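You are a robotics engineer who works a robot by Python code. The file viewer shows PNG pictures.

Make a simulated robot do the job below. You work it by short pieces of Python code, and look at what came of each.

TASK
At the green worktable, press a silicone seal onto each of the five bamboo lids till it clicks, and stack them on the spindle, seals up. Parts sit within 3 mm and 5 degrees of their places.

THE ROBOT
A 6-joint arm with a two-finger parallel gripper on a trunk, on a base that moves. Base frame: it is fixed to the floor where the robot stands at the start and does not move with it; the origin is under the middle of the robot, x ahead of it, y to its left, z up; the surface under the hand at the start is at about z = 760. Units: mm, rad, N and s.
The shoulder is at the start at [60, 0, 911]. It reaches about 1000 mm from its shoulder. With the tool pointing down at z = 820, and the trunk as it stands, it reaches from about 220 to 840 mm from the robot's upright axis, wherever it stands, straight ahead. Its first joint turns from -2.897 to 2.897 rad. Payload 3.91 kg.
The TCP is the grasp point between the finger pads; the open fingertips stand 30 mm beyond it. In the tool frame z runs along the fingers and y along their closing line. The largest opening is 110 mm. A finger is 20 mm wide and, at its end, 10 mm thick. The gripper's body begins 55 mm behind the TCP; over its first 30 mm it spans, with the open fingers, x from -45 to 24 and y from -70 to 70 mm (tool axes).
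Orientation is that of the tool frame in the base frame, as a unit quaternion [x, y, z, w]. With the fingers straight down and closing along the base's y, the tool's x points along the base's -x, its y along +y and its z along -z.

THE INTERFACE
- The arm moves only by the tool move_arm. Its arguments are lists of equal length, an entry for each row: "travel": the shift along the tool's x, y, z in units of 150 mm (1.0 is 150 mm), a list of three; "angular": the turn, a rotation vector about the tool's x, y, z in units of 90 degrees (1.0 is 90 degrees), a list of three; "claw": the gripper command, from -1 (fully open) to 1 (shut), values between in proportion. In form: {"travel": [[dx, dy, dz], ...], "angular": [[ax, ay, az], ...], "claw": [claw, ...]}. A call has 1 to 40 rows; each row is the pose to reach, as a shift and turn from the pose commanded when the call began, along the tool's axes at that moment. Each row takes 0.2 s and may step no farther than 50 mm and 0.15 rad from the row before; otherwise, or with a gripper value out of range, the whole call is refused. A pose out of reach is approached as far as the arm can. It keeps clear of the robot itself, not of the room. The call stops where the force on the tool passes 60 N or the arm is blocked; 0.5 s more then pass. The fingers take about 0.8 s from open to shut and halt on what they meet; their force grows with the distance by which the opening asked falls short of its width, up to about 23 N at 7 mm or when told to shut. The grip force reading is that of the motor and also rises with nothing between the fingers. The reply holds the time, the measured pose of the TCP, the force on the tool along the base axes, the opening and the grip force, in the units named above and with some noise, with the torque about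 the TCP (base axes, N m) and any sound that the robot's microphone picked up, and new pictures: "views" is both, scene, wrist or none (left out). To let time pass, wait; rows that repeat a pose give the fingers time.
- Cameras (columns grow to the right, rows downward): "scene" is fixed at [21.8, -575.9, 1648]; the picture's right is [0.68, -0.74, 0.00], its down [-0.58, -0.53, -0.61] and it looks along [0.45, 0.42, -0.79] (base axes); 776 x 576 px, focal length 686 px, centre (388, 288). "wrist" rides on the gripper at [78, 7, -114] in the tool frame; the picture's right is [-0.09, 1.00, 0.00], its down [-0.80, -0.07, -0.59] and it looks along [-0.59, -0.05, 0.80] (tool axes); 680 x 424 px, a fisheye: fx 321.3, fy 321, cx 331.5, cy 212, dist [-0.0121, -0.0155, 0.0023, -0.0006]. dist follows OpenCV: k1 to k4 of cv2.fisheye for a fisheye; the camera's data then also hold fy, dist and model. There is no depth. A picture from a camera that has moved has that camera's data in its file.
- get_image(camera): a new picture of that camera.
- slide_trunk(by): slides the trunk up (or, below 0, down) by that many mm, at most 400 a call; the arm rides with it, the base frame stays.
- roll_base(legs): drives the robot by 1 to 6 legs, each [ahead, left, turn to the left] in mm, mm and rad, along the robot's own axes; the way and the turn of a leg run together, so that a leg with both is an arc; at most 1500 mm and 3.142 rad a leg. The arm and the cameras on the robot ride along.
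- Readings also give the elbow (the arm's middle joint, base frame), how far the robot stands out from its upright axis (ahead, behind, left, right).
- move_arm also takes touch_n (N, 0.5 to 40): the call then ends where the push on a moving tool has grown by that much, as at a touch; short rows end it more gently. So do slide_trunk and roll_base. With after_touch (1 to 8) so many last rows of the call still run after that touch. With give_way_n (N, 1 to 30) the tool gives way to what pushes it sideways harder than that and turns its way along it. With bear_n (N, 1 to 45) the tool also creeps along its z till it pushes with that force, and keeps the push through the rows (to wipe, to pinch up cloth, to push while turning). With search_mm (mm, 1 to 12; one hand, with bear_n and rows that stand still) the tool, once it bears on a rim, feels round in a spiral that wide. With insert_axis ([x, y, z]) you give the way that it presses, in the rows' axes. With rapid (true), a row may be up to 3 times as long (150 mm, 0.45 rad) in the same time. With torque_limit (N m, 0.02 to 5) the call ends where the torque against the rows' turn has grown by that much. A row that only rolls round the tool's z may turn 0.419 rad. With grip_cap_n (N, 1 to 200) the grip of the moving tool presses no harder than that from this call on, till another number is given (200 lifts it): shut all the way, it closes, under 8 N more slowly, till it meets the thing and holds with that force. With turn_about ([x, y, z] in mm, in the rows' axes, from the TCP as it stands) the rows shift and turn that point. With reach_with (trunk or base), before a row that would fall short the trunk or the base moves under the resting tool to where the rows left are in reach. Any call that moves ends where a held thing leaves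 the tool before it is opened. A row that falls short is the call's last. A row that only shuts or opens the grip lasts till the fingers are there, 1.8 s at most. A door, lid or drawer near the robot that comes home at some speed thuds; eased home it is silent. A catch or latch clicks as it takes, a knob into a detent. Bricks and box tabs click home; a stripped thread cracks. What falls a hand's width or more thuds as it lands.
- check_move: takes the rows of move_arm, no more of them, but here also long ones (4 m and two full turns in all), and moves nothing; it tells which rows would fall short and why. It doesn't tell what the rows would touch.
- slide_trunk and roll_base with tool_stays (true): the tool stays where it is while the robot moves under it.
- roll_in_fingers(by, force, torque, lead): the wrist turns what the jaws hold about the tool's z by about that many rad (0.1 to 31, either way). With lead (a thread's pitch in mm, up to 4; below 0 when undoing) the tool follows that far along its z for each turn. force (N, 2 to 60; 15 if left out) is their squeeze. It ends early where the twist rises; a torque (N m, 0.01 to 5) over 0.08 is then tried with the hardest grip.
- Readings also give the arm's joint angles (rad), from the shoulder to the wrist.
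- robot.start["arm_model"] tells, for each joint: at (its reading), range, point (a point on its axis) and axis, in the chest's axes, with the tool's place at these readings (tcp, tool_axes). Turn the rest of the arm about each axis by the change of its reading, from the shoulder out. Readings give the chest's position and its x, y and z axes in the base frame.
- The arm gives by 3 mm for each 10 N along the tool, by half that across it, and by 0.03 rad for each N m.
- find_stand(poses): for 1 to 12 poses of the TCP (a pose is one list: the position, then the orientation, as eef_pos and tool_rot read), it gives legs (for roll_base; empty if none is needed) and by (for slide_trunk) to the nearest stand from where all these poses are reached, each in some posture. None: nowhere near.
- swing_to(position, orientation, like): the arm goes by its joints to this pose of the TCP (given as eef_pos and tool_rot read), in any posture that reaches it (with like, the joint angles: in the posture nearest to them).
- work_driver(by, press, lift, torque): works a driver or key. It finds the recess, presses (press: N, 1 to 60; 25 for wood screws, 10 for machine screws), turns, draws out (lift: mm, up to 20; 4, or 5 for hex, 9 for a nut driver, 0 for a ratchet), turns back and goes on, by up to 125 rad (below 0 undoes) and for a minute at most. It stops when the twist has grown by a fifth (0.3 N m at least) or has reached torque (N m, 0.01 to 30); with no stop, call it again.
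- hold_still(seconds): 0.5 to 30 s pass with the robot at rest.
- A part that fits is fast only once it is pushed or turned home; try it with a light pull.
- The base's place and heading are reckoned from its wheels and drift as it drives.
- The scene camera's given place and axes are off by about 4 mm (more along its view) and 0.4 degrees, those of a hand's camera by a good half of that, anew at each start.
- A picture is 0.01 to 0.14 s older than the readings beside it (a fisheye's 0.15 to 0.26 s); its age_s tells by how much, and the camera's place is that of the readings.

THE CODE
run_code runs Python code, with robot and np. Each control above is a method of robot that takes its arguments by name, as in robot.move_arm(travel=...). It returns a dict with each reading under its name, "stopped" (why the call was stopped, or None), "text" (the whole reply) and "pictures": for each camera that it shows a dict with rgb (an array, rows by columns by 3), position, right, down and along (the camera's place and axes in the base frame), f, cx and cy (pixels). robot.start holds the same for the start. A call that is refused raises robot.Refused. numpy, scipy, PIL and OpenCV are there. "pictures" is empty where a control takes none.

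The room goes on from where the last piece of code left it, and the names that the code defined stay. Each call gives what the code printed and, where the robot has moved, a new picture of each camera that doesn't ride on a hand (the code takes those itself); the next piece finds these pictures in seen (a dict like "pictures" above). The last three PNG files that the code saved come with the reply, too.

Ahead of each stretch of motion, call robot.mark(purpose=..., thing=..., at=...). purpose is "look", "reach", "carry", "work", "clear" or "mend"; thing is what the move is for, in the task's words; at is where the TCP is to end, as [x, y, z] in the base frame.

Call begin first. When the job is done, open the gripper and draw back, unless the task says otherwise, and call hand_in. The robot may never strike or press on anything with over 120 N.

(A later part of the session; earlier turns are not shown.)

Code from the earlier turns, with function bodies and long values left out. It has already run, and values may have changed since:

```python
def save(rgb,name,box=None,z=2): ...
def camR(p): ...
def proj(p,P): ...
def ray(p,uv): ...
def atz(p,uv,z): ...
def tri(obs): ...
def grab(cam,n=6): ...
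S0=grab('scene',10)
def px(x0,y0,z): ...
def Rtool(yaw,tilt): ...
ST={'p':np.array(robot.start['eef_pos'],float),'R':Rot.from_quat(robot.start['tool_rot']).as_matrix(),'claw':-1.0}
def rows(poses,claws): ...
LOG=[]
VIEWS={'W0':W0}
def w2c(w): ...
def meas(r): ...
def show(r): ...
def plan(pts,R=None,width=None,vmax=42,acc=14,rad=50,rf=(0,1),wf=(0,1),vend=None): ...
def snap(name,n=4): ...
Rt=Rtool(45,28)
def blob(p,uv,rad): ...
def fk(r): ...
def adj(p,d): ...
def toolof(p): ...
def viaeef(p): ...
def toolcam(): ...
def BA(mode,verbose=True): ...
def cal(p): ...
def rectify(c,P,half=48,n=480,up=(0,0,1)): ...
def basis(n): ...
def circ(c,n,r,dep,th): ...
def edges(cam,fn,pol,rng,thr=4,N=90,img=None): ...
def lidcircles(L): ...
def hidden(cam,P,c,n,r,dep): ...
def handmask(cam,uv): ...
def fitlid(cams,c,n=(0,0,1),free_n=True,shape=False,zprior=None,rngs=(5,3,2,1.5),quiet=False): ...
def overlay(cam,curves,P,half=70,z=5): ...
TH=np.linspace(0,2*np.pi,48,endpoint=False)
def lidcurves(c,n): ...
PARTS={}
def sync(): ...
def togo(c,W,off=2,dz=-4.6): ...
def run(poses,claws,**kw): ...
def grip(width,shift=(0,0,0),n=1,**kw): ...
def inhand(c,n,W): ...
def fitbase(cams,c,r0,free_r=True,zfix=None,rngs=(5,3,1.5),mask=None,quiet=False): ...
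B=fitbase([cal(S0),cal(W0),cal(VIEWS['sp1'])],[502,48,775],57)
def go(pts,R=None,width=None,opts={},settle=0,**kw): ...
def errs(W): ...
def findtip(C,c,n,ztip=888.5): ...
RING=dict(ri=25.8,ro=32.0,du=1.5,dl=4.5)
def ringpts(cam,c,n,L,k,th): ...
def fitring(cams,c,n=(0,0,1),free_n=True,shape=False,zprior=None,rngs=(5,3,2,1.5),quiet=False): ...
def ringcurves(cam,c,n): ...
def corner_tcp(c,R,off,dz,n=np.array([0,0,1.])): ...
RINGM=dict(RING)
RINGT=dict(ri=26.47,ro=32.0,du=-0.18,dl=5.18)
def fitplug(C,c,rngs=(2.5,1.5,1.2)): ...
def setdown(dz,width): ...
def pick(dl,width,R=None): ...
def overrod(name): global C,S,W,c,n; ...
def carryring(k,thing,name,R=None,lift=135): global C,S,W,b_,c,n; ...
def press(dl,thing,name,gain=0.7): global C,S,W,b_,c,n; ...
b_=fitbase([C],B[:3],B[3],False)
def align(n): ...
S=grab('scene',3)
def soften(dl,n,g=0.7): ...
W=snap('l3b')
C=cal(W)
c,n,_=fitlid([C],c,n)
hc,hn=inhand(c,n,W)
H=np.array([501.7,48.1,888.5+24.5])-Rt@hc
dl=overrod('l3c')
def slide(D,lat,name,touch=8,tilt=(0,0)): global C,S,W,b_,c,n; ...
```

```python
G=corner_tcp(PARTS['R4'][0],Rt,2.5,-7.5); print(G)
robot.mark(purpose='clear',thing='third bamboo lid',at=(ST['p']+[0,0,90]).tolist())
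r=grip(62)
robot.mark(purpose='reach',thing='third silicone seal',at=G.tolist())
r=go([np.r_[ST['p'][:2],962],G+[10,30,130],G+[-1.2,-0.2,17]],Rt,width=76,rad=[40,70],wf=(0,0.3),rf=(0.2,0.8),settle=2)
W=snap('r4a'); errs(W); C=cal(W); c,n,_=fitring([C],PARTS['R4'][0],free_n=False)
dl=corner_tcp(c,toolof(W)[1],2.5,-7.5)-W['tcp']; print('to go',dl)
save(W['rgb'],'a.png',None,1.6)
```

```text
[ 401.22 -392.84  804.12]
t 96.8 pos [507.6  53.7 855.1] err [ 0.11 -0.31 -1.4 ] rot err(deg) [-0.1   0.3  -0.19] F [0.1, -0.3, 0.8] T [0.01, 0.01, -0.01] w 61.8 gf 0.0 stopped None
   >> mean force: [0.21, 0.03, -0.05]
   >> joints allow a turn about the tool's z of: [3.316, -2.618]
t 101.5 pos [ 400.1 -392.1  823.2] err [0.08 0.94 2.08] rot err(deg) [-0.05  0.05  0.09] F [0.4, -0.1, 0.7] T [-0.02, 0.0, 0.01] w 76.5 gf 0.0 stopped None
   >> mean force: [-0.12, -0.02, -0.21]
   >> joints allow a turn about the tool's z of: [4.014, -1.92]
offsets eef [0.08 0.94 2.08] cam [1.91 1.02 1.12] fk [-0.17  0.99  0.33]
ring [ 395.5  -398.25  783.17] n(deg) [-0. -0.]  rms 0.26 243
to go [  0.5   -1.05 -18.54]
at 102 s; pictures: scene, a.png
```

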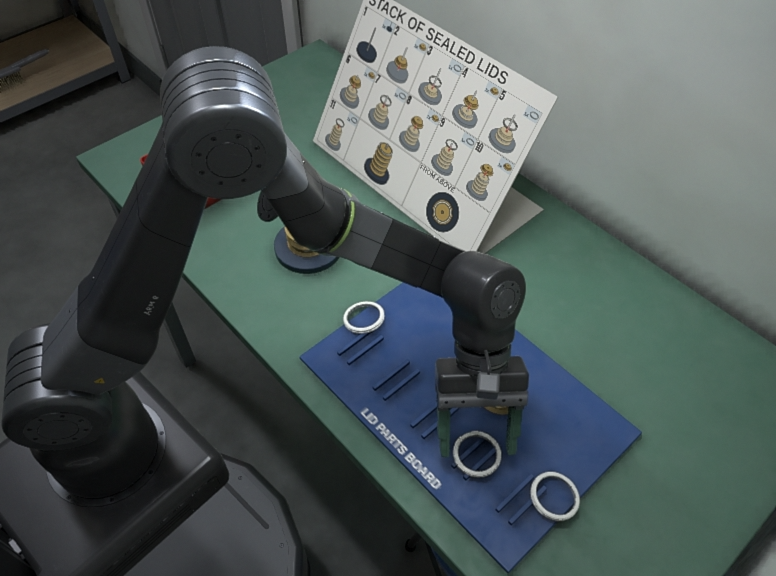

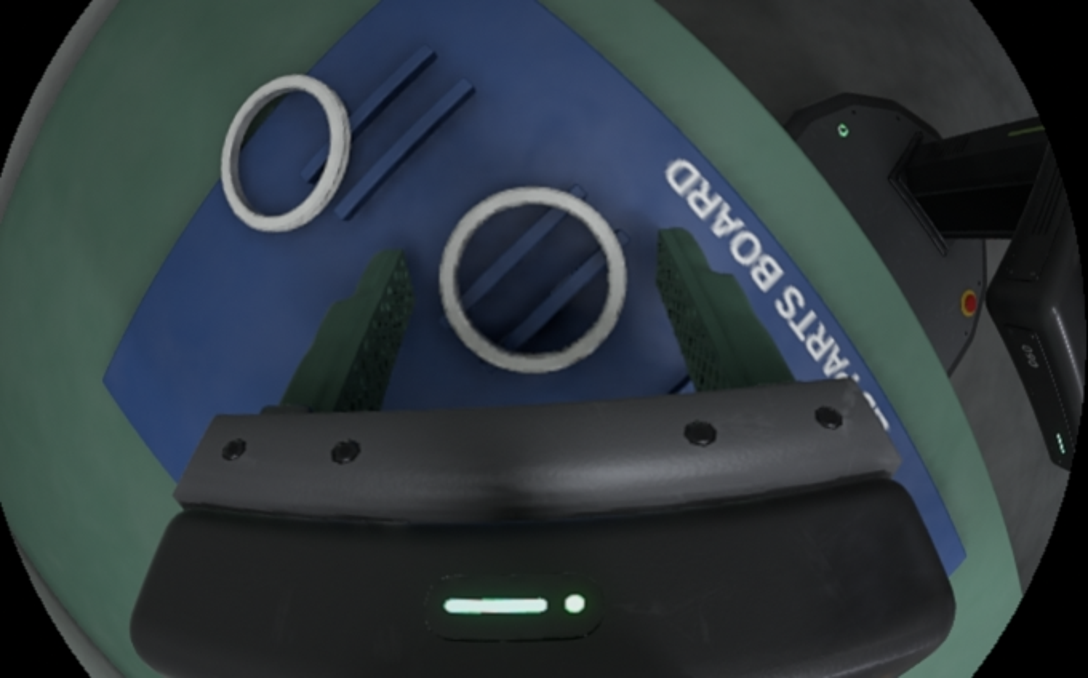

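```python
dl[2]=-17.9
r=pick(dl,50); assert 60<r['width']<65
W=snap('r4b'); C=cal(W); c,n,_=fitring([C],c,free_n=False); hc,hn=inhand(c,n,W); print(hc,hn)
RING.update(RINGM)
PARTS['R5']=fitring([cal(S0),cal(VIEWS['r4a']),C],PARTS['R5'][0]+[0,0,1.5],PARTS['R5'][1],rngs=(8,5,3,2,1.5))[:2]
for v in ['r4a','r4b']: fitring([cal(VIEWS[v])],*PARTS['R5'])
RING.update(RINGT)
def carryring(k,thing,name,R=None,lift=135,ax=(502.2,47.6)):
    global W,C,c,n,S,b_
    R=Rt if R is None else R
    H=np.r_[ax,776+18.5*k+12]-R@hc; print(H)
    robot.mark(purpose='carry',thing=thing,at=(H-[0,0,12]).tolist())
    r=go([ST['p']+[0,0,lift],np.r_[H[:2],968],H],R,rad=[65,38],rf=(0.12,0.6),settle=3,acc=11)
    W=snap(name); errs(W); C=cal(W); c,n,_=fitring([C],W['tcp']+toolof(W)[1]@hc,free_n=False,rngs=(2,1.5)); print(inhand(c,n,W))
    b_=fitbase([C],B[:3],B[3],False)
    pl=fitplug(C,np.r_[b_[0],b_[1]-0.7,b_[2]+18.5*k]); print('offset',pl-c)
    save(overlay(C,ringcurves(C,c,n)+[circ(pl,(0,0,1),25.1,0,TH[::2])],c,100,4),'a.png',None,1)
    S=grab('scene',2); save(S['rgb'],'b.png',(260,160,360,280),7)
    return pl-c
dl=carryring(3,'third silicone seal','r4c')
```

```text
t 103.4 pos [ 400.7 -394.6  803.1] err [ 0.18 -0.51 -0.12] rot err(deg) [0.01 0.2  0.06] F [-0.2, -0.7, -0.8] T [0.06, 0.02, -0.02] w 62.4 gf 23.0 stopped None
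   >> mean force: [0.02, 0.01, -0.2]
   >> joints allow a turn about the tool's z of: [3.84, -1.92]
ring [ 395.3  -400.27  781.91] n(deg) [-0. -0.]  rms 0.24 207
[-3.04 -0.23 22.39] [ 0.47  0.   -0.88]
ring [ 420.32 -507.81  781.2 ] n(deg) [ 6.36 -4.75]  rms 0.27 686
ring [ 420.39 -507.39  781.71] n(deg) [ 5.76 -5.46]  rms 0.14 246
ring [ 420.16 -509.41  779.97] n(deg) [ 5.58 -5.41]  rms 0.13 246
[507.57  53.3  864.69]
t 108.9 pos [508.1  53.7 863.6] err [ 0.53  0.4  -1.09] rot err(deg) [-0.09  0.15  0.08] F [-0.5, 1.0, -0.4] T [0.01, 0.02, 0.0] w 62.4 gf 23.3 stopped None
   >> mean force: [0.02, 0.25, -0.19]
   >> joints allow a turn about the tool's z of: [3.316, -2.618]
offsets eef [ 0.53  0.4  -1.09] cam [ 1.44  0.19 -0.47] fk [ 1.   -1.05  0.53]
ring [502.78  47.98 842.24] n(deg) [ 0. -0.]  rms 0.27 214
(array([-3.21, -0.28, 22.51]), array([ 0.47,  0.  , -0.88]))
base [502.57  48.15 775.68  57.74] 0.16 100
plug [502.33  47.58  25.17] 0.44 117
offset [ -0.45  -0.4  -11.05]
at 109 s; pictures: scene, a.png, b.png
```

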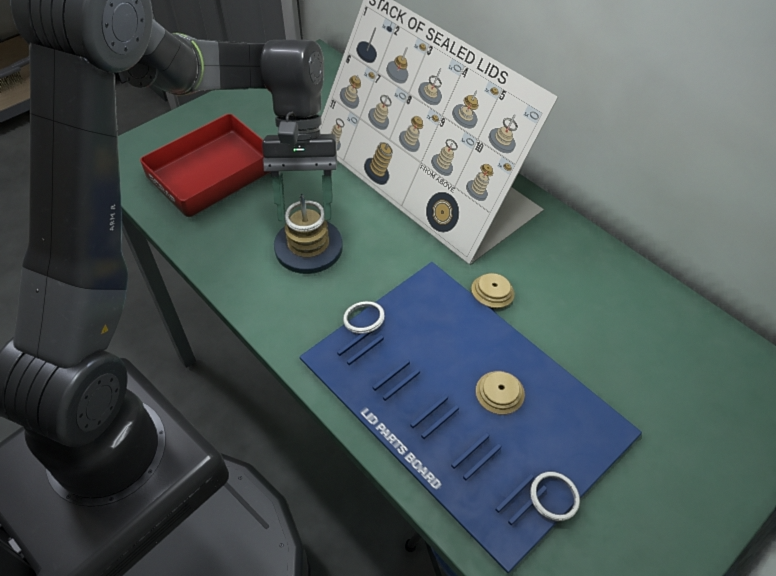

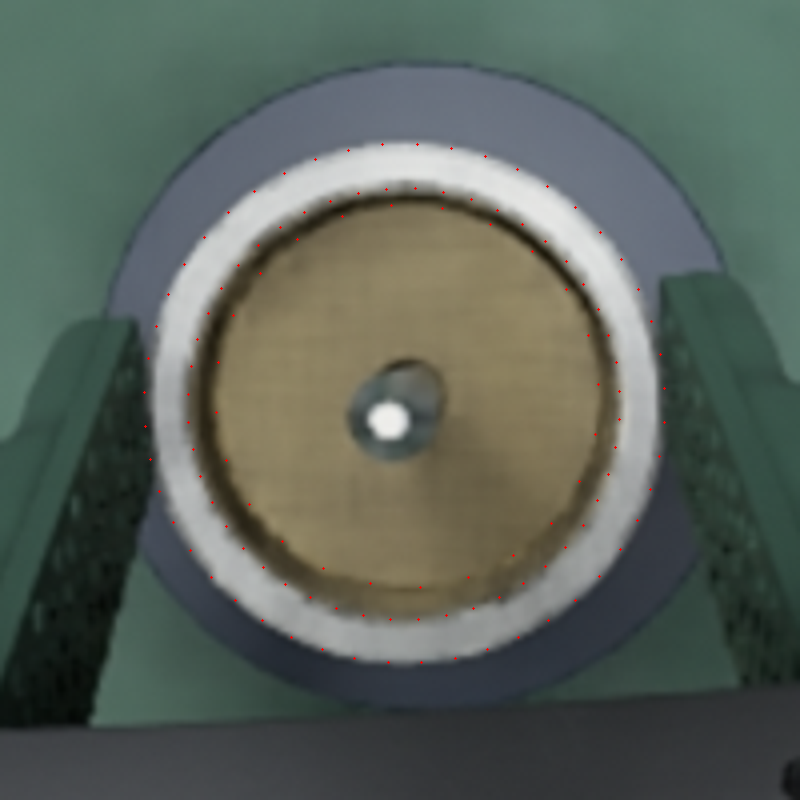

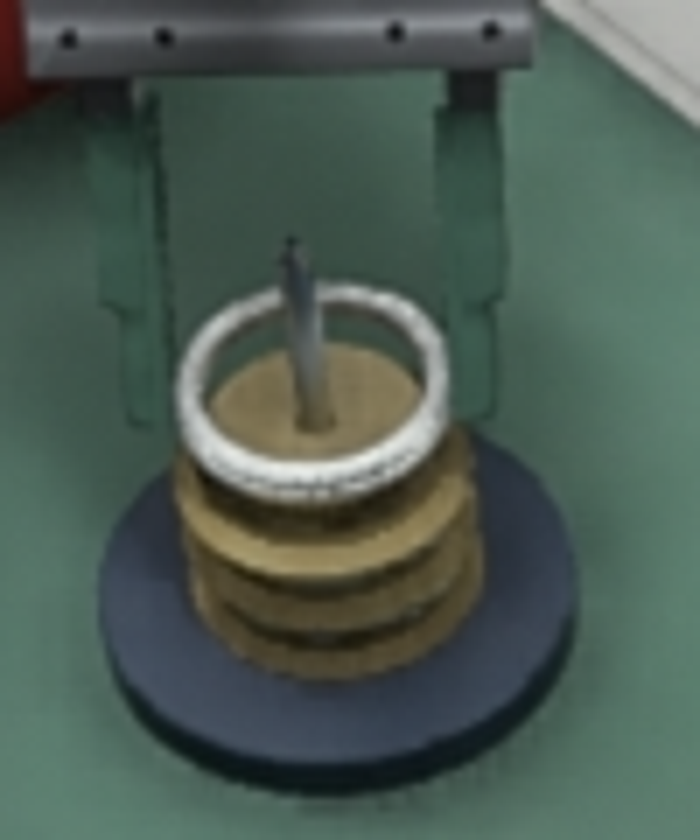

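```python
def look_seal(name):
    global W,C,c,n,S,b_
    W=snap(name); C=cal(W); c,n,_=fitring([C],W['tcp']+toolof(W)[1]@hc,free_n=False,rngs=(3,2,1.5)); print(inhand(c,n,W))
    b_=fitbase([C],B[:3],B[3],False); fitplug(C,c); print('ring over base',c[2]-b_[2])
    S=grab('scene',2); return overlay(C,[],c,100,3.5),S['rgb'][170:280,262:352]
def press(dl,thing,gain=0.7,first=4.5):
    p0=ST['p']+np.r_[dl[:2]*gain,0]; R=ST['R']; D=-dl[2]+first
    zs=[0.7,1.9,3.2]+list(np.linspace(4.4,D,int(round((D-4.4)/1.1))+1))
    robot.mark(purpose='work',thing=thing,at=(p0+[0,0,dl[2]-2]).tolist())
    r=run([(p0-[0,0,z],R) for z in zs],[ST['claw']]*len(zs),touch_n=25)
    for i in range(4):
        if 'heard' in r or r['stopped'] or r['contact_force'][2]>18: break
        r=run([(ST['p']-[0,0,1.2],R)],[ST['claw']])
    return r
r=press(dl,'third silicone seal')
ia,ib=look_seal('r4d'); save(ia,'a.png',None,1); save(ib,'b.png',None,7)
```

```text
t 111.8 pos [508.6  54.  851.4] err [1.34 0.98 2.26] rot err(deg) [-0.16  0.25 -0.03] F [-0.4, 0.2, 5.0] T [-0.01, 0.08, 0.05] w 62.4 gf 23.4 stopped None
   >> joints allow a turn about the tool's z of: [3.316, -2.618]
   >> heard: snap
ring [503.12  48.36 830.85] n(deg) [0. 0.]  rms 0.27 218
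(array([-2.79, -0.17, 21.83]), array([ 0.47,  0.  , -0.88]))
base [503.41  48.73 776.35  57.74] 0.16 91
plug [503.14  48.31  25.21] 0.19 121
ring over base 54.498027885146485
at 112 s; pictures: scene, a.png, b.png
```

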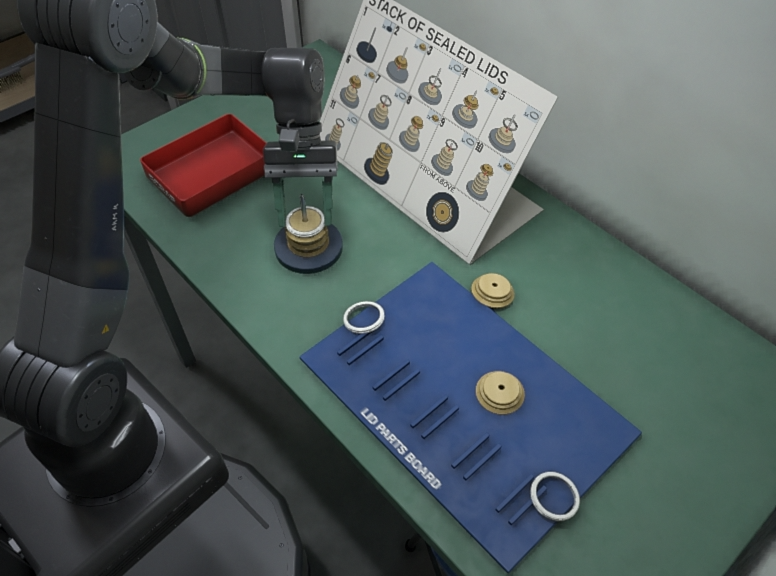

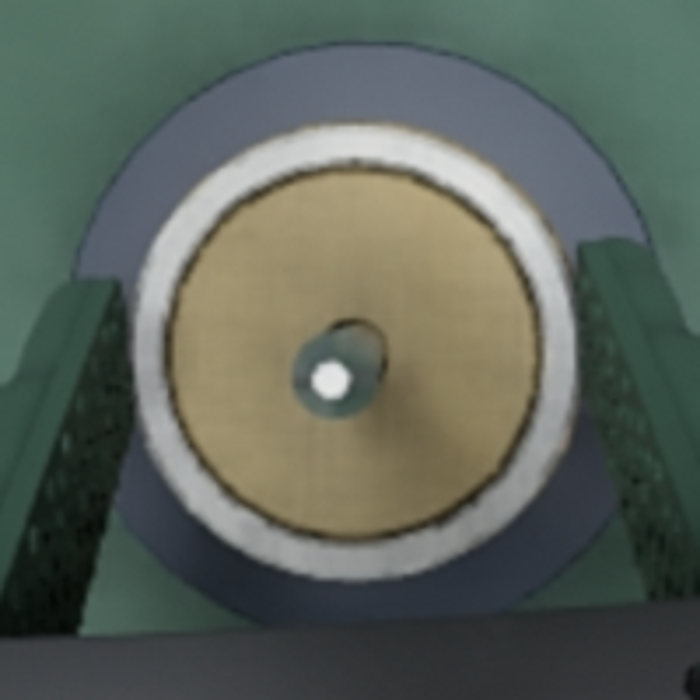

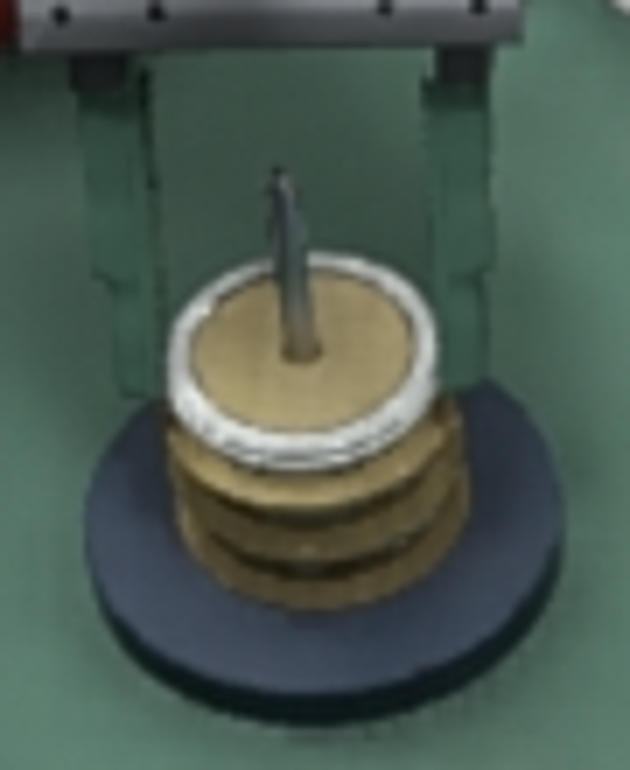

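```python
def pull(name):
    r=LOG[-1]; z=meas(r)[0][2]*0.5+0.25*fk(r)[2]+0.25*toolof(W)[0][2]; print('seat z',z)
    go([np.r_[ST['p'][:2]+0.2,z+5]],ST['R'],acc=5,settle=2)
    ja,jb=look_seal(name); save(np.hstack([ia,ja]),'a.png',None,0.8); save(np.hstack([ib,jb]),'b.png',None,7)
pull('r4e')
```

```text
seat z 851.4284432540608
t 112.9 pos [508.6  52.8 857.4] err [ 1.14 -0.42  0.97] rot err(deg) [-0.15  0.28  0.12] F [-0.5, 0.1, -0.6] T [-0.01, -0.01, 0.02] w 62.4 gf 22.8 stopped None
   >> mean force: [-0.51, 0.68, -0.89]
   >> joints allow a turn about the tool's z of: [3.316, -2.618]
ring [503.17  47.2  836.91] n(deg) [0. 0.]  rms 0.28 216
(array([-2.75, -0.15, 21.75]), array([ 0.47,  0.  , -0.88]))
base [503.23  47.83 777.44  57.74] 0.18 94
plug [503.18  47.16  25.23] 0.21 121
ring over base 59.46722641700205
at 113 s; pictures: scene, a.png, b.png
```

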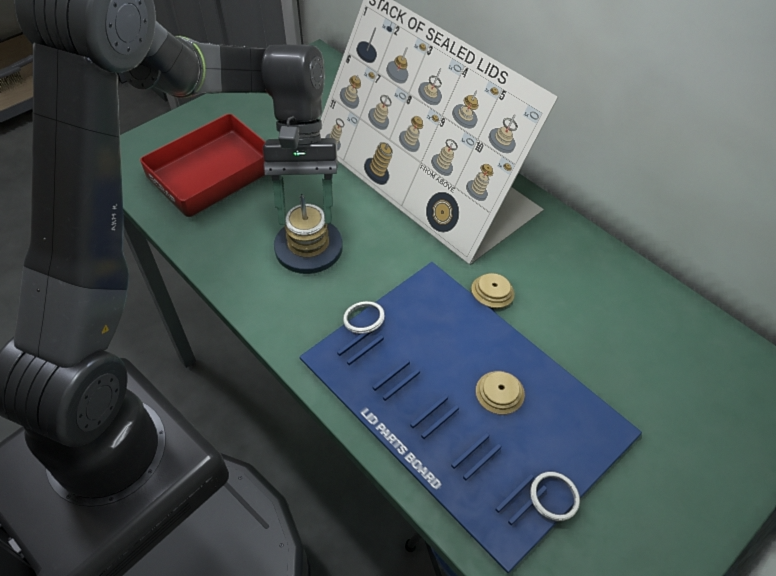

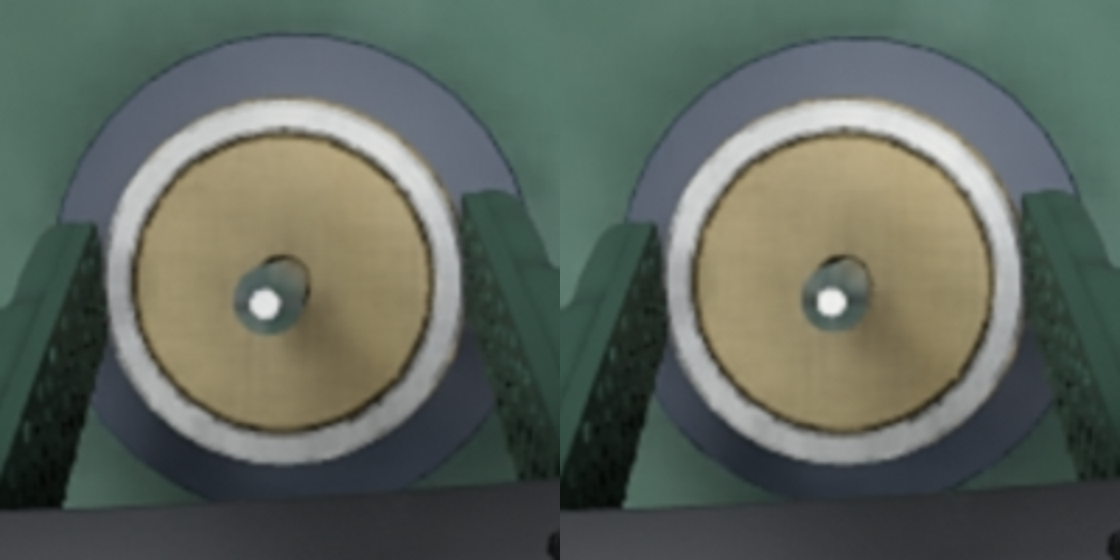

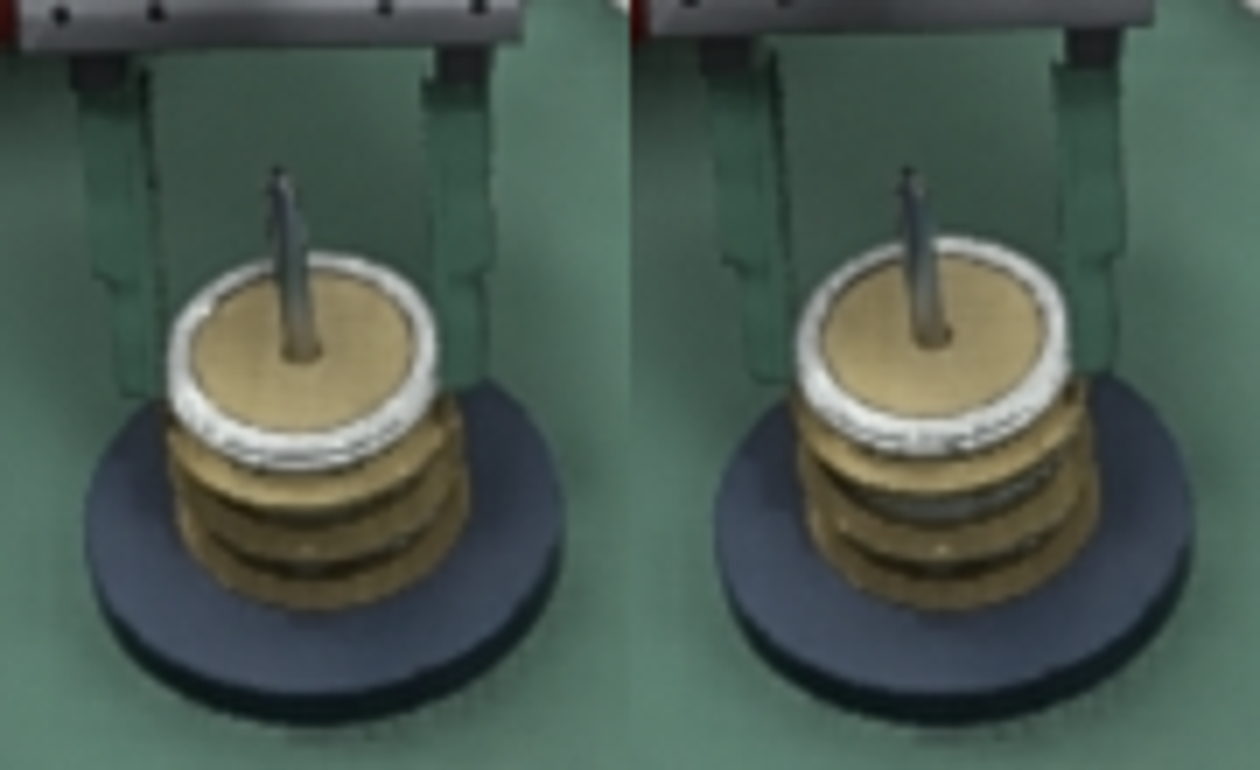

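```python
S=grab('scene',3); c4,n4,_=fitlid([cal(S)],PARTS['L4'][0],free_n=False,zprior=786.8)
G=corner_tcp(c4,Rt,2,-4.6); print(G)
robot.mark(purpose='clear',thing='third silicone seal',at=(ST['p']+[0,0,85]).tolist())
r=setdown(5.0,74)
if 'heard' not in r:
    robot.mark(purpose='reach',thing='fourth bamboo lid',at=G.tolist())
    r=go([np.r_[ST['p'][:2],962],G+[0,30,125],G+[-0.8,0,10.5]],Rt,57,rad=[40,70],wf=(0.3,0.7),settle=3)
    W=snap('l4a'); errs(W); C=cal(W); c,n,_=fitlid([C],c4); c,n,_=fitlid([C],c,free_n=False)
    dl=corner_tcp(c,toolof(W)[1],1.2,-4.6,n)-W['tcp']; print('to go',dl)
    save(overlay(C,lidcurves(c,n),c,120,3),'a.png',None,1)
```

```text
lid [ 496.12 -361.98  786.8 ] n(deg) [-0. -0.]  rms 0.24 177
[ 500.83 -357.27  811.21]
t 114.0 pos [508.6  52.3 850.5] err [ 1.14 -0.92 -0.93] rot err(deg) [-0.1   0.39 -0.07] F [0.4, 0.1, 0.2] T [0.02, -0.04, 0.01] w 74.0 gf 0.1 stopped None
   >> joints allow a turn about the tool's z of: [3.316, -2.618]
t 118.7 pos [ 500.5 -357.6  821.6] err [ 0.47 -0.33 -0.11] rot err(deg) [0.22 0.04 0.16] F [0.4, 0.0, 0.0] T [0.04, 0.03, -0.01] w 57.0 gf 0.0 stopped None
   >> mean force: [0.04, 0.06, -0.27]
   >> joints allow a turn about the tool's z of: [3.84, -1.92]
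offsets eef [ 0.47 -0.33 -0.11] cam [ 0.76 -0.46  0.18] fk [ 0.38 -0.91  0.65]
lid [ 496.68 -361.87  787.23] n(deg) [-0.01  0.73]  rms 0.22 190
lid [ 496.69 -362.05  787.1 ] n(deg) [0.   0.01]  rms 0.24 191
to go [  0.35  -0.44 -10.08]
at 119 s; pictures: scene, a.png
```

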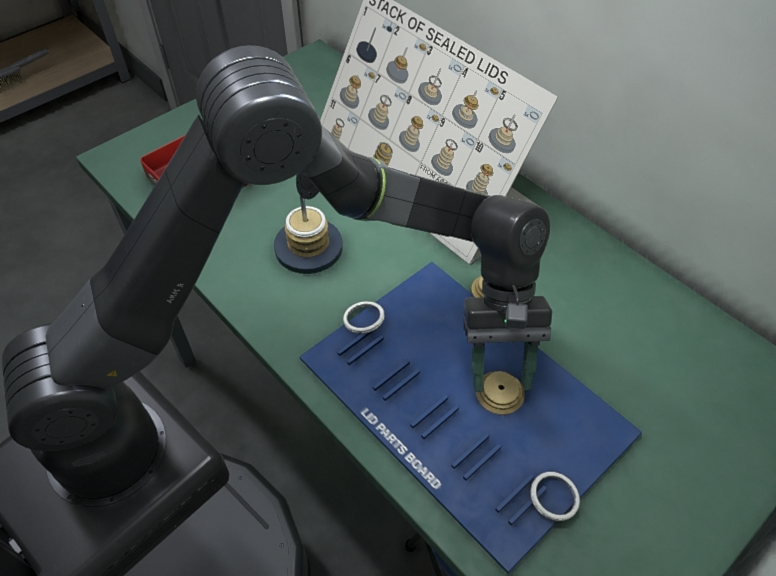

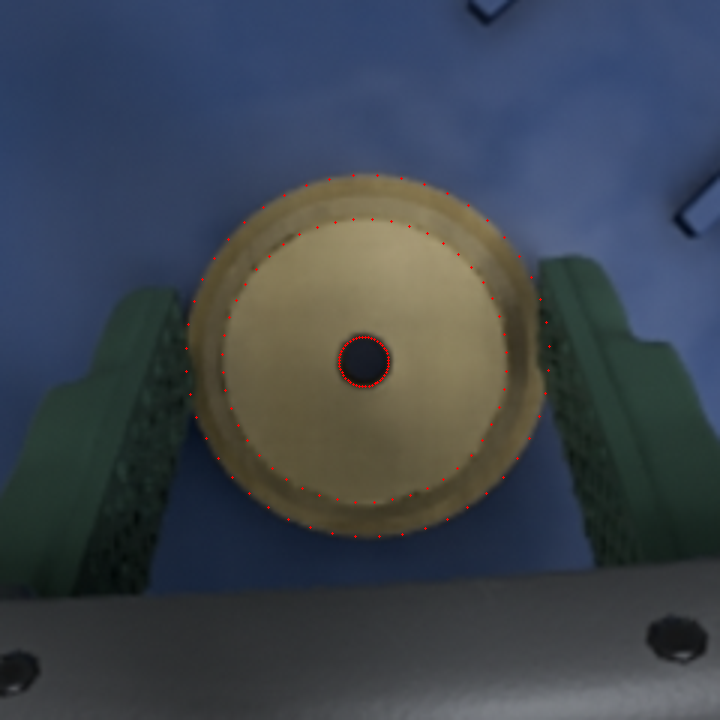

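```python
r=pick(soften(dl,n),38); assert 48<r['width']<52
W=snap('l4b'); C=cal(W); c,n,_=fitlid([C],c,n); hc,hn=inhand(c,n,W); rest=corner_tcp(c,toolof(W)[1],2,-4.5,n)-W['tcp']; print(hc,hn,rest)
assert np.linalg.norm(rest)<2.3
H=np.array([502.1,48.1,888.5+24.5])-Rt@hc; print(H)
robot.mark(purpose='carry',thing='fourth bamboo lid',at=(H-[0,0,63]).tolist())
r=go([ST['p']+[0,0,120],H+[0,0,16],H],Rt,rad=[60,8],settle=3,acc=12)
dl=overrod('l4c')
```

```text
t 120.4 pos [ 500.9 -357.2  812.4] err [0.62 0.38 0.77] rot err(deg) [0.28 0.19 0.12] F [0.2, 0.8, -0.1] T [0.0, -0.03, 0.01] w 50.8 gf 23.2 stopped None
   >> mean force: [0.16, 0.1, 0.26]
   >> joints allow a turn about the tool's z of: [3.84, -1.92]
lid [ 496.58 -361.59  788.15] n(deg) [0.63 0.55]  rms 0.25 168
[-5.93 -0.16 24.31] [ 0.46  0.   -0.89] [0.42 0.17 0.23]
[506.35  52.58 937.24]
t 125.1 pos [507.6  53.1 936.9] err [ 1.25  0.52 -0.34] rot err(deg) [ 0.01  0.05 -0.18] F [-0.7, 0.1, 0.0] T [0.0, 0.03, -0.01] w 50.8 gf 22.7 stopped None
   >> mean force: [-0.01, 0.0, -0.18]
   >> joints allow a turn about the tool's z of: [3.316, -2.618]
offsets eef [ 1.25  0.52 -0.34] cam [ 2.25  0.57 -1.48] fk [0.35 0.8  1.63]
lid [503.29  48.31 912.14] n(deg) [ 0.35 -0.13]  rms 0.22 161
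(array([-5.96, -0.38, 24.87]), array([ 0.47, -0.01, -0.88]))
tip offset [-0.87 -1.36 -0.  ]
base [502.57  48.42 776.57  57.74] 0.33 56
at 125 s; pictures: scene, a.png, b.png
```

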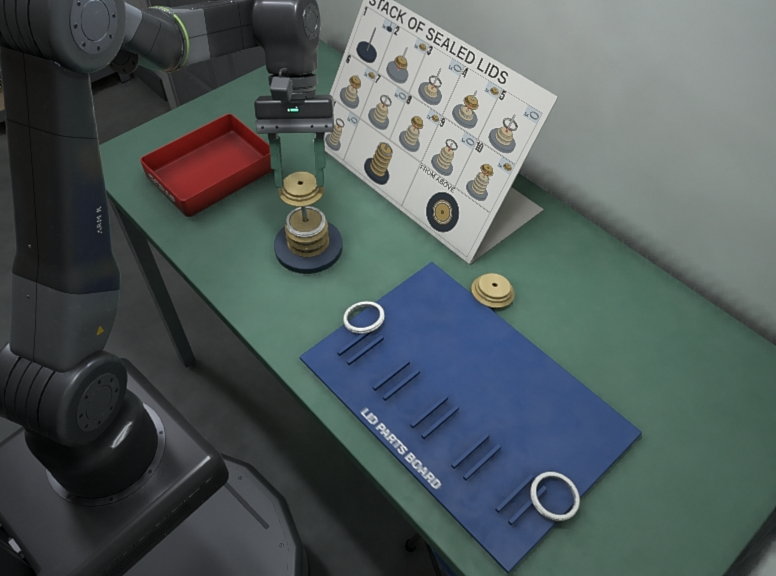

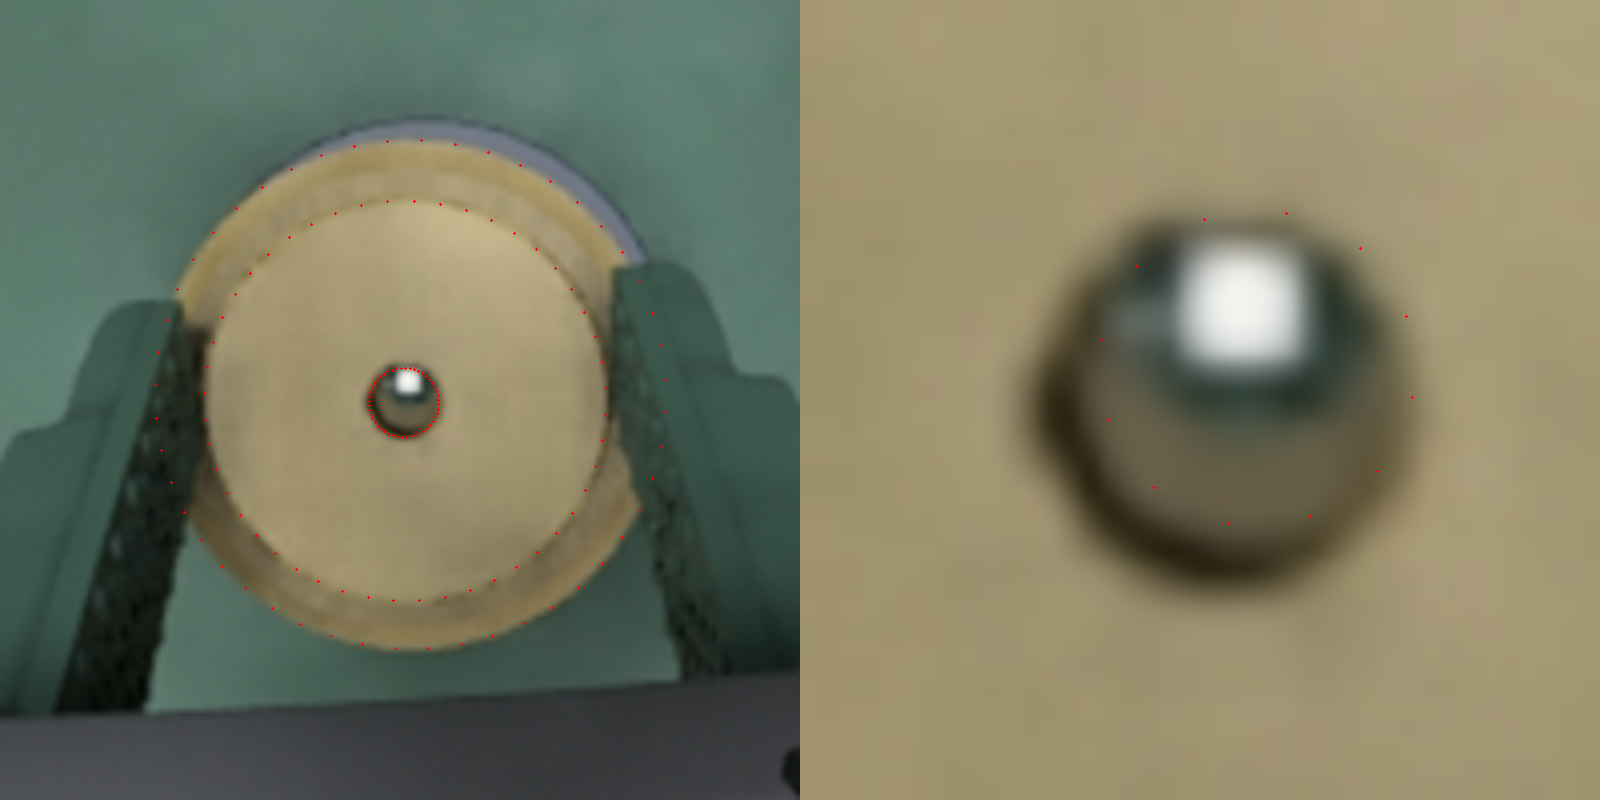

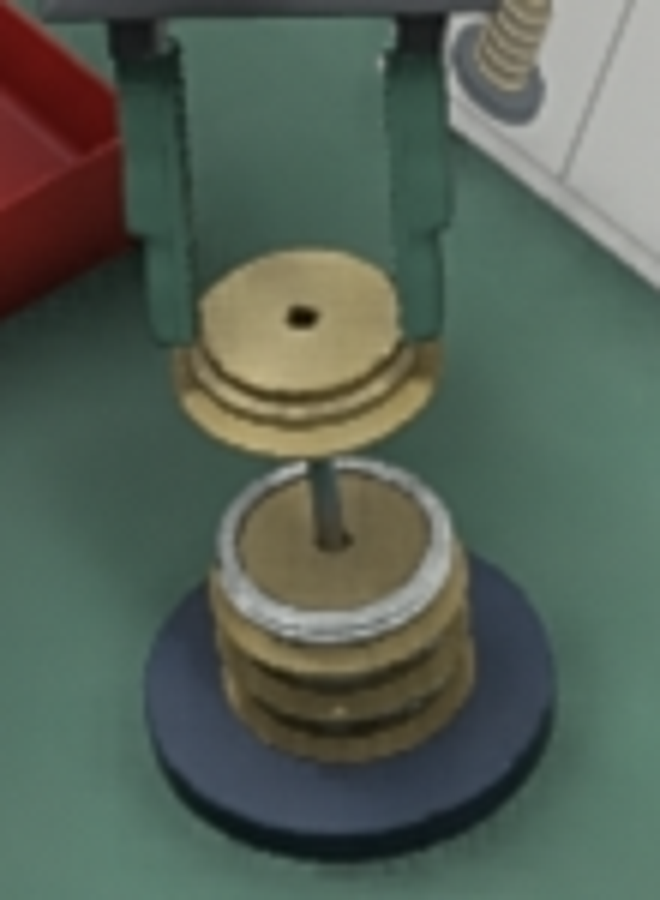

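```python
hc,hn=inhand(c,n,W)
slide(63.0,np.array([-1.1,-1.1,0]),'l4d',touch=7)
```

```text
t 129.9 pos [507.2  52.7 874.8] err [1.95 1.22 5.76] rot err(deg) [ 0.01  0.05 -0.18] F [0.4, 1.5, -0.8] T [0.01, 0.01, -0.01] w 50.8 gf 22.9 stopped stopped in row 22: the force on the tool changed by as much as was asked; the commanded pose now lies on the row's line, as far along as the tool got
   >> joints allow a turn about the tool's z of: [3.316, -2.618]
   >> stopped in row 22: the force on the tool changed by as much as was asked; the commanded pose now lies on the row's line, as far along as the tool got
went down 62.44356076907832 of 63.0
offsets eef [1.95 1.22 0.  ] cam [ 2.49  0.53 -1.22] fk [ 0.38 -0.61  1.29]
lid [503.03  47.93 850.21] n(deg) [ 0.3  -0.84]  rms 0.22 149
(array([-5.93, -0.49, 24.68]), array([ 0.47, -0.01, -0.88]))
base [503.37  49.01 776.59  57.74] 0.17 92
top over base 73.62374009984842
base [502.65  48.56 776.57  57.74] 0.21 56
at 130 s; pictures: scene, a.png, b.png
```

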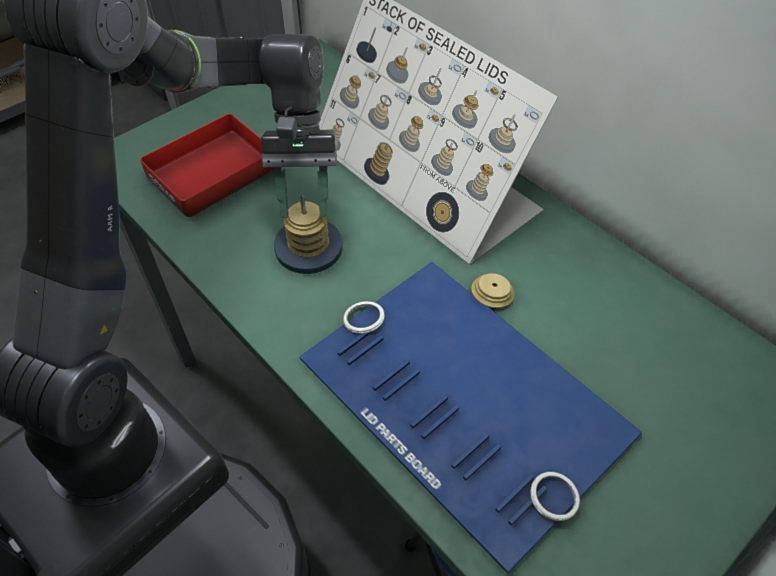

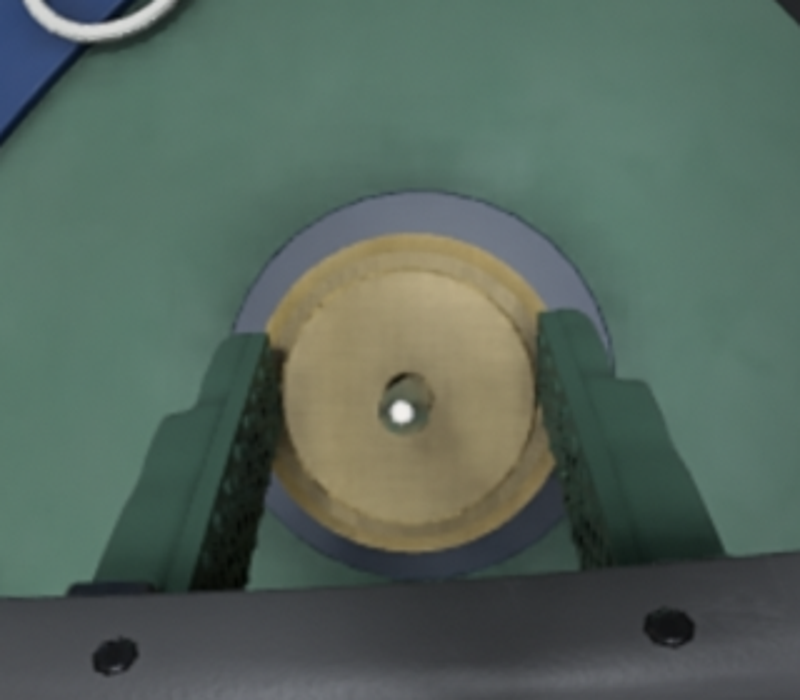

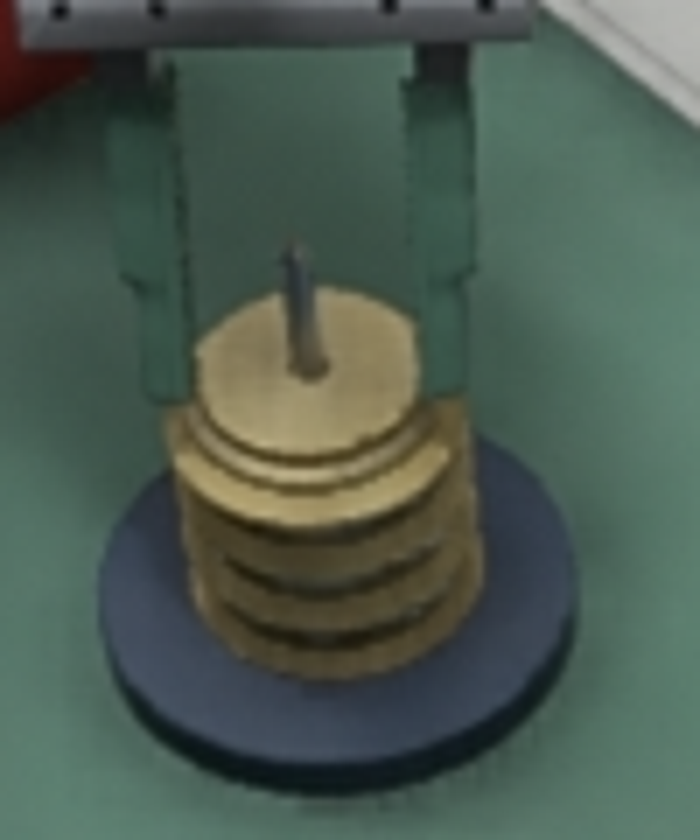

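```python
c5=np.array([420.3,-507.9,780.9]); n5=np.r_[np.radians([5.7,-5.4]),0]; n5[2]=np.sqrt(1-n5@n5)
Ry=Rtool(-42,28); R5=align(n5)@Ry
G=corner_tcp(c5,R5,2.5,-7.5,n5); print(G)
path=dict(pts=[np.r_[ST['p'][:2],962],G+n5*125,G+n5*18+[-0.5,0,0]],R=R5,width=76,rad=[36,70],wf=(0,0.3),rf=(0.14,0.85))
chk=robot.check_move(**rows(*plan(**path))); print(chk['text']); assert 'every row is in reach' in chk['text']
robot.mark(purpose='clear',thing='fourth bamboo lid',at=(ST['p']+[0,0,70]).tolist())
r=grip(62)
robot.mark(purpose='reach',thing='fourth silicone seal',at=G.tolist())
r=go(**path,settle=3)
W=snap('r5a'); errs(W); C=cal(W); c,n,_=fitring([C],c5,n5,free_n=False,rngs=(8,5,3,2,1.5))
dl=corner_tcp(c,toolof(W)[1],2.5,-7.5,n)-W['tcp']; print('to go',dl,align(n).T@dl)
save(overlay(C,ringcurves(C,c,n),c,130,3.5),'a.png',None,1)
```

```text
[ 427.71 -514.67  801.22]
would fall short: row 16, 17, 18, 19, 20, 21, 22 (row 16: joint 5 at its end (1 is at the shoulder); short by 31.0 mm and 0.087 rad; the last pose is in reach with the trunk moved by 50.0 mm; with reach_with the robot looks for a place from which the rows are in reach)
Traceback (most recent call last):
  File "code48", line 6, in <module>
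    chk=robot.check_move(**rows(*plan(**path))); print(chk['text']); assert 'every row is in reach' in chk['text']
                                                                            ^^^^^^^^^^^^^^^^^^^^^^^^^^^^^^^^^^^^^^
AssertionError
at 130 s; pictures: scene
```

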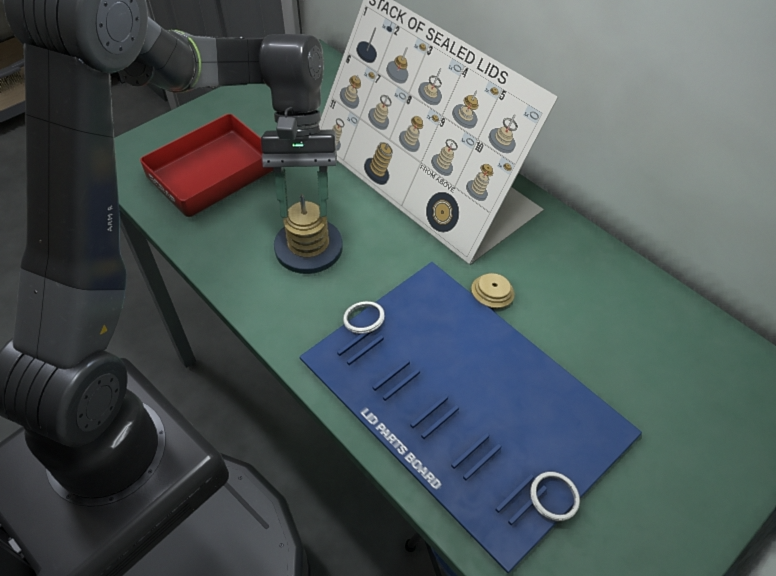

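```python
Ry=Rtool(32,28); R5=align(n5)@Ry
G=corner_tcp(c5,R5,2.2,-7.0,n5); print(G)
path=dict(pts=[np.r_[ST['p'][:2],962],G+n5*125,G+n5*17+[-1,0,0]],R=R5,width=76,rad=[36,70],wf=(0,0.3),rf=(0.14,0.85))
chk=robot.check_move(**rows(*plan(**path))); print(chk['text']); assert 'every row is in reach' in chk['text']
robot.mark(purpose='clear',thing='fourth bamboo lid',at=(ST['p']+[0,0,70]).tolist())
r=grip(62)
robot.mark(purpose='reach',thing='fourth silicone seal',at=G.tolist())
r=go(**path,settle=3)
W=snap('r5a'); errs(W); C=cal(W); c,n,_=fitring([C],c5,n5,free_n=False,rngs=(8,5,3,2,1.5))
dl=corner_tcp(c,toolof(W)[1],2.2,-7.0,n)-W['tcp']; print('to go',dl,align(n).T@dl)
save(overlay(C,ringcurves(C,c,n),c,130,3.5),'a.png',None,1)
```

```text
[ 428.3  -506.33  802.46]
every row is in reach
t 130.6 pos [505.9  52.2 874.1] err [ 0.65  0.72 -0.7 ] rot err(deg) [ 0.11  0.09 -0.2 ] F [0.1, 0.0, 0.1] T [-0.01, 0.01, 0.02] w 61.9 gf 0.0 stopped None
   >> mean force: [0.08, 0.16, -0.18]
   >> joints allow a turn about the tool's z of: [3.316, -2.618]
t 136.1 pos [ 428.7 -506.7  817.3] err [-0.29  1.23 -2.  ] rot err(deg) [-0.06  0.26  0.01] F [0.8, -0.4, -0.4] T [-0.02, 0.0, 0.0] w 75.7 gf 0.0 stopped None
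   >> mean force: [0.25, 0.01, -0.16]
   >> joints allow a turn about the tool's z of: [4.014, -1.745]
offsets eef [-0.29  1.23 -2.  ] cam [-0.12  0.37 -1.78] fk [-1.03 -0.22 -0.66]
ring [ 421.59 -507.14  777.08] n(deg) [ 5.7 -5.4]  rms 0.27 238
to go [  0.98   1.1  -18.68] [  2.84  -0.66 -18.51]
at 136 s; pictures: scene, a.png
```

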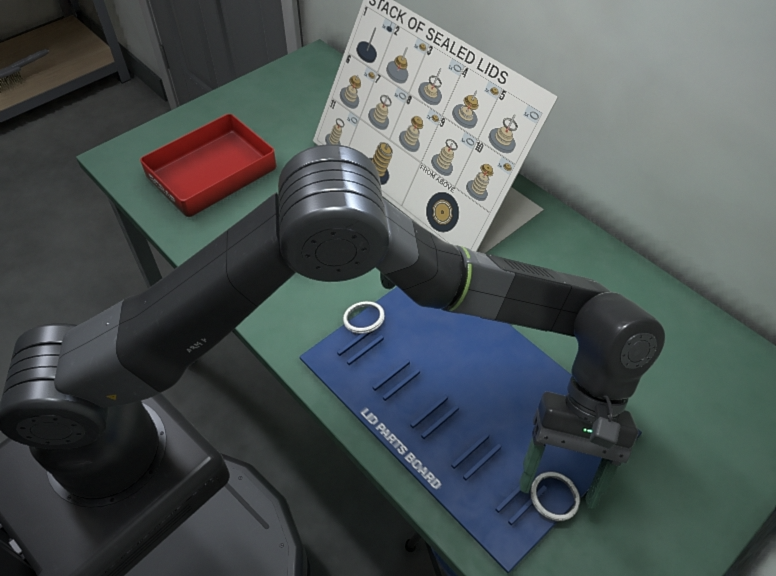

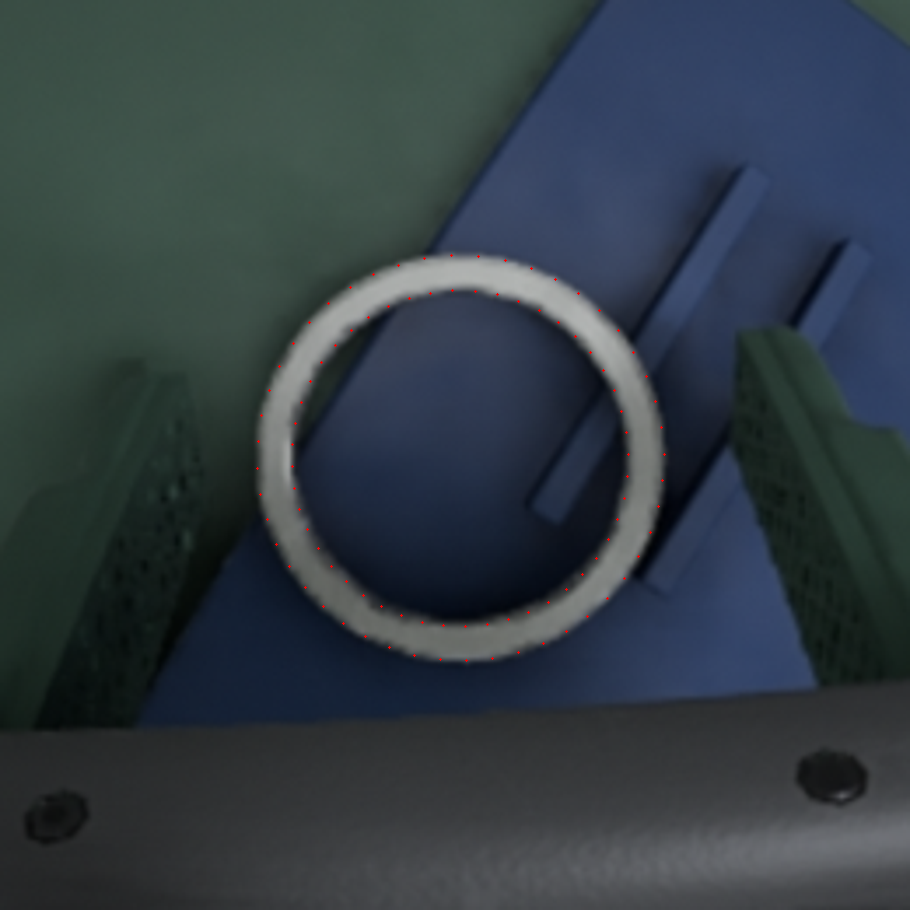

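```python
dl=align(n)@np.array([2.1,-0.6,-17.2])
r=pick(dl,50)
W=snap('r5b'); C=cal(W); c,n,_=fitring([C],c,n5,free_n=False); hc,hn=inhand(c,n,W); print(hc,hn,align(n).T@(corner_tcp(c,toolof(W)[1],2.2,-7.0,n)-W['tcp']))
S=grab('scene',3); RING.update(RINGM); fitring([cal(S)],c5,n5,zprior=780.2); RING.update(RINGT)
save(overlay(C,ringcurves(C,c,n),c,110,3.5),'a.png',None,1); save(S['rgb'],'b.png',(500,440,620,540),7)
```

```text
t 138.1 pos [ 430.2 -507.5  803. ] err [ 0.84 -0.61  1.  ] rot err(deg) [ 0.05  0.29 -0.02] F [-0.2, -0.7, 0.8] T [0.0, -0.03, 0.0] w 62.3 gf 23.2 stopped None
   >> mean force: [0.06, -0.53, 0.39]
   >> joints allow a turn about the tool's z of: [4.014, -1.745]
ring [ 421.82 -508.85  778.55] n(deg) [ 5.7 -5.4]  rms 0.27 205
[-5.66 -0.05 25.26] [ 0.47  0.   -0.88] [ 0.05 -0.03 -2.94]
ring [ 420.6  -506.46  780.2 ] n(deg) [ 5.98 -7.19]  rms 0.26 225
at 138 s; pictures: scene, a.png, b.png
```

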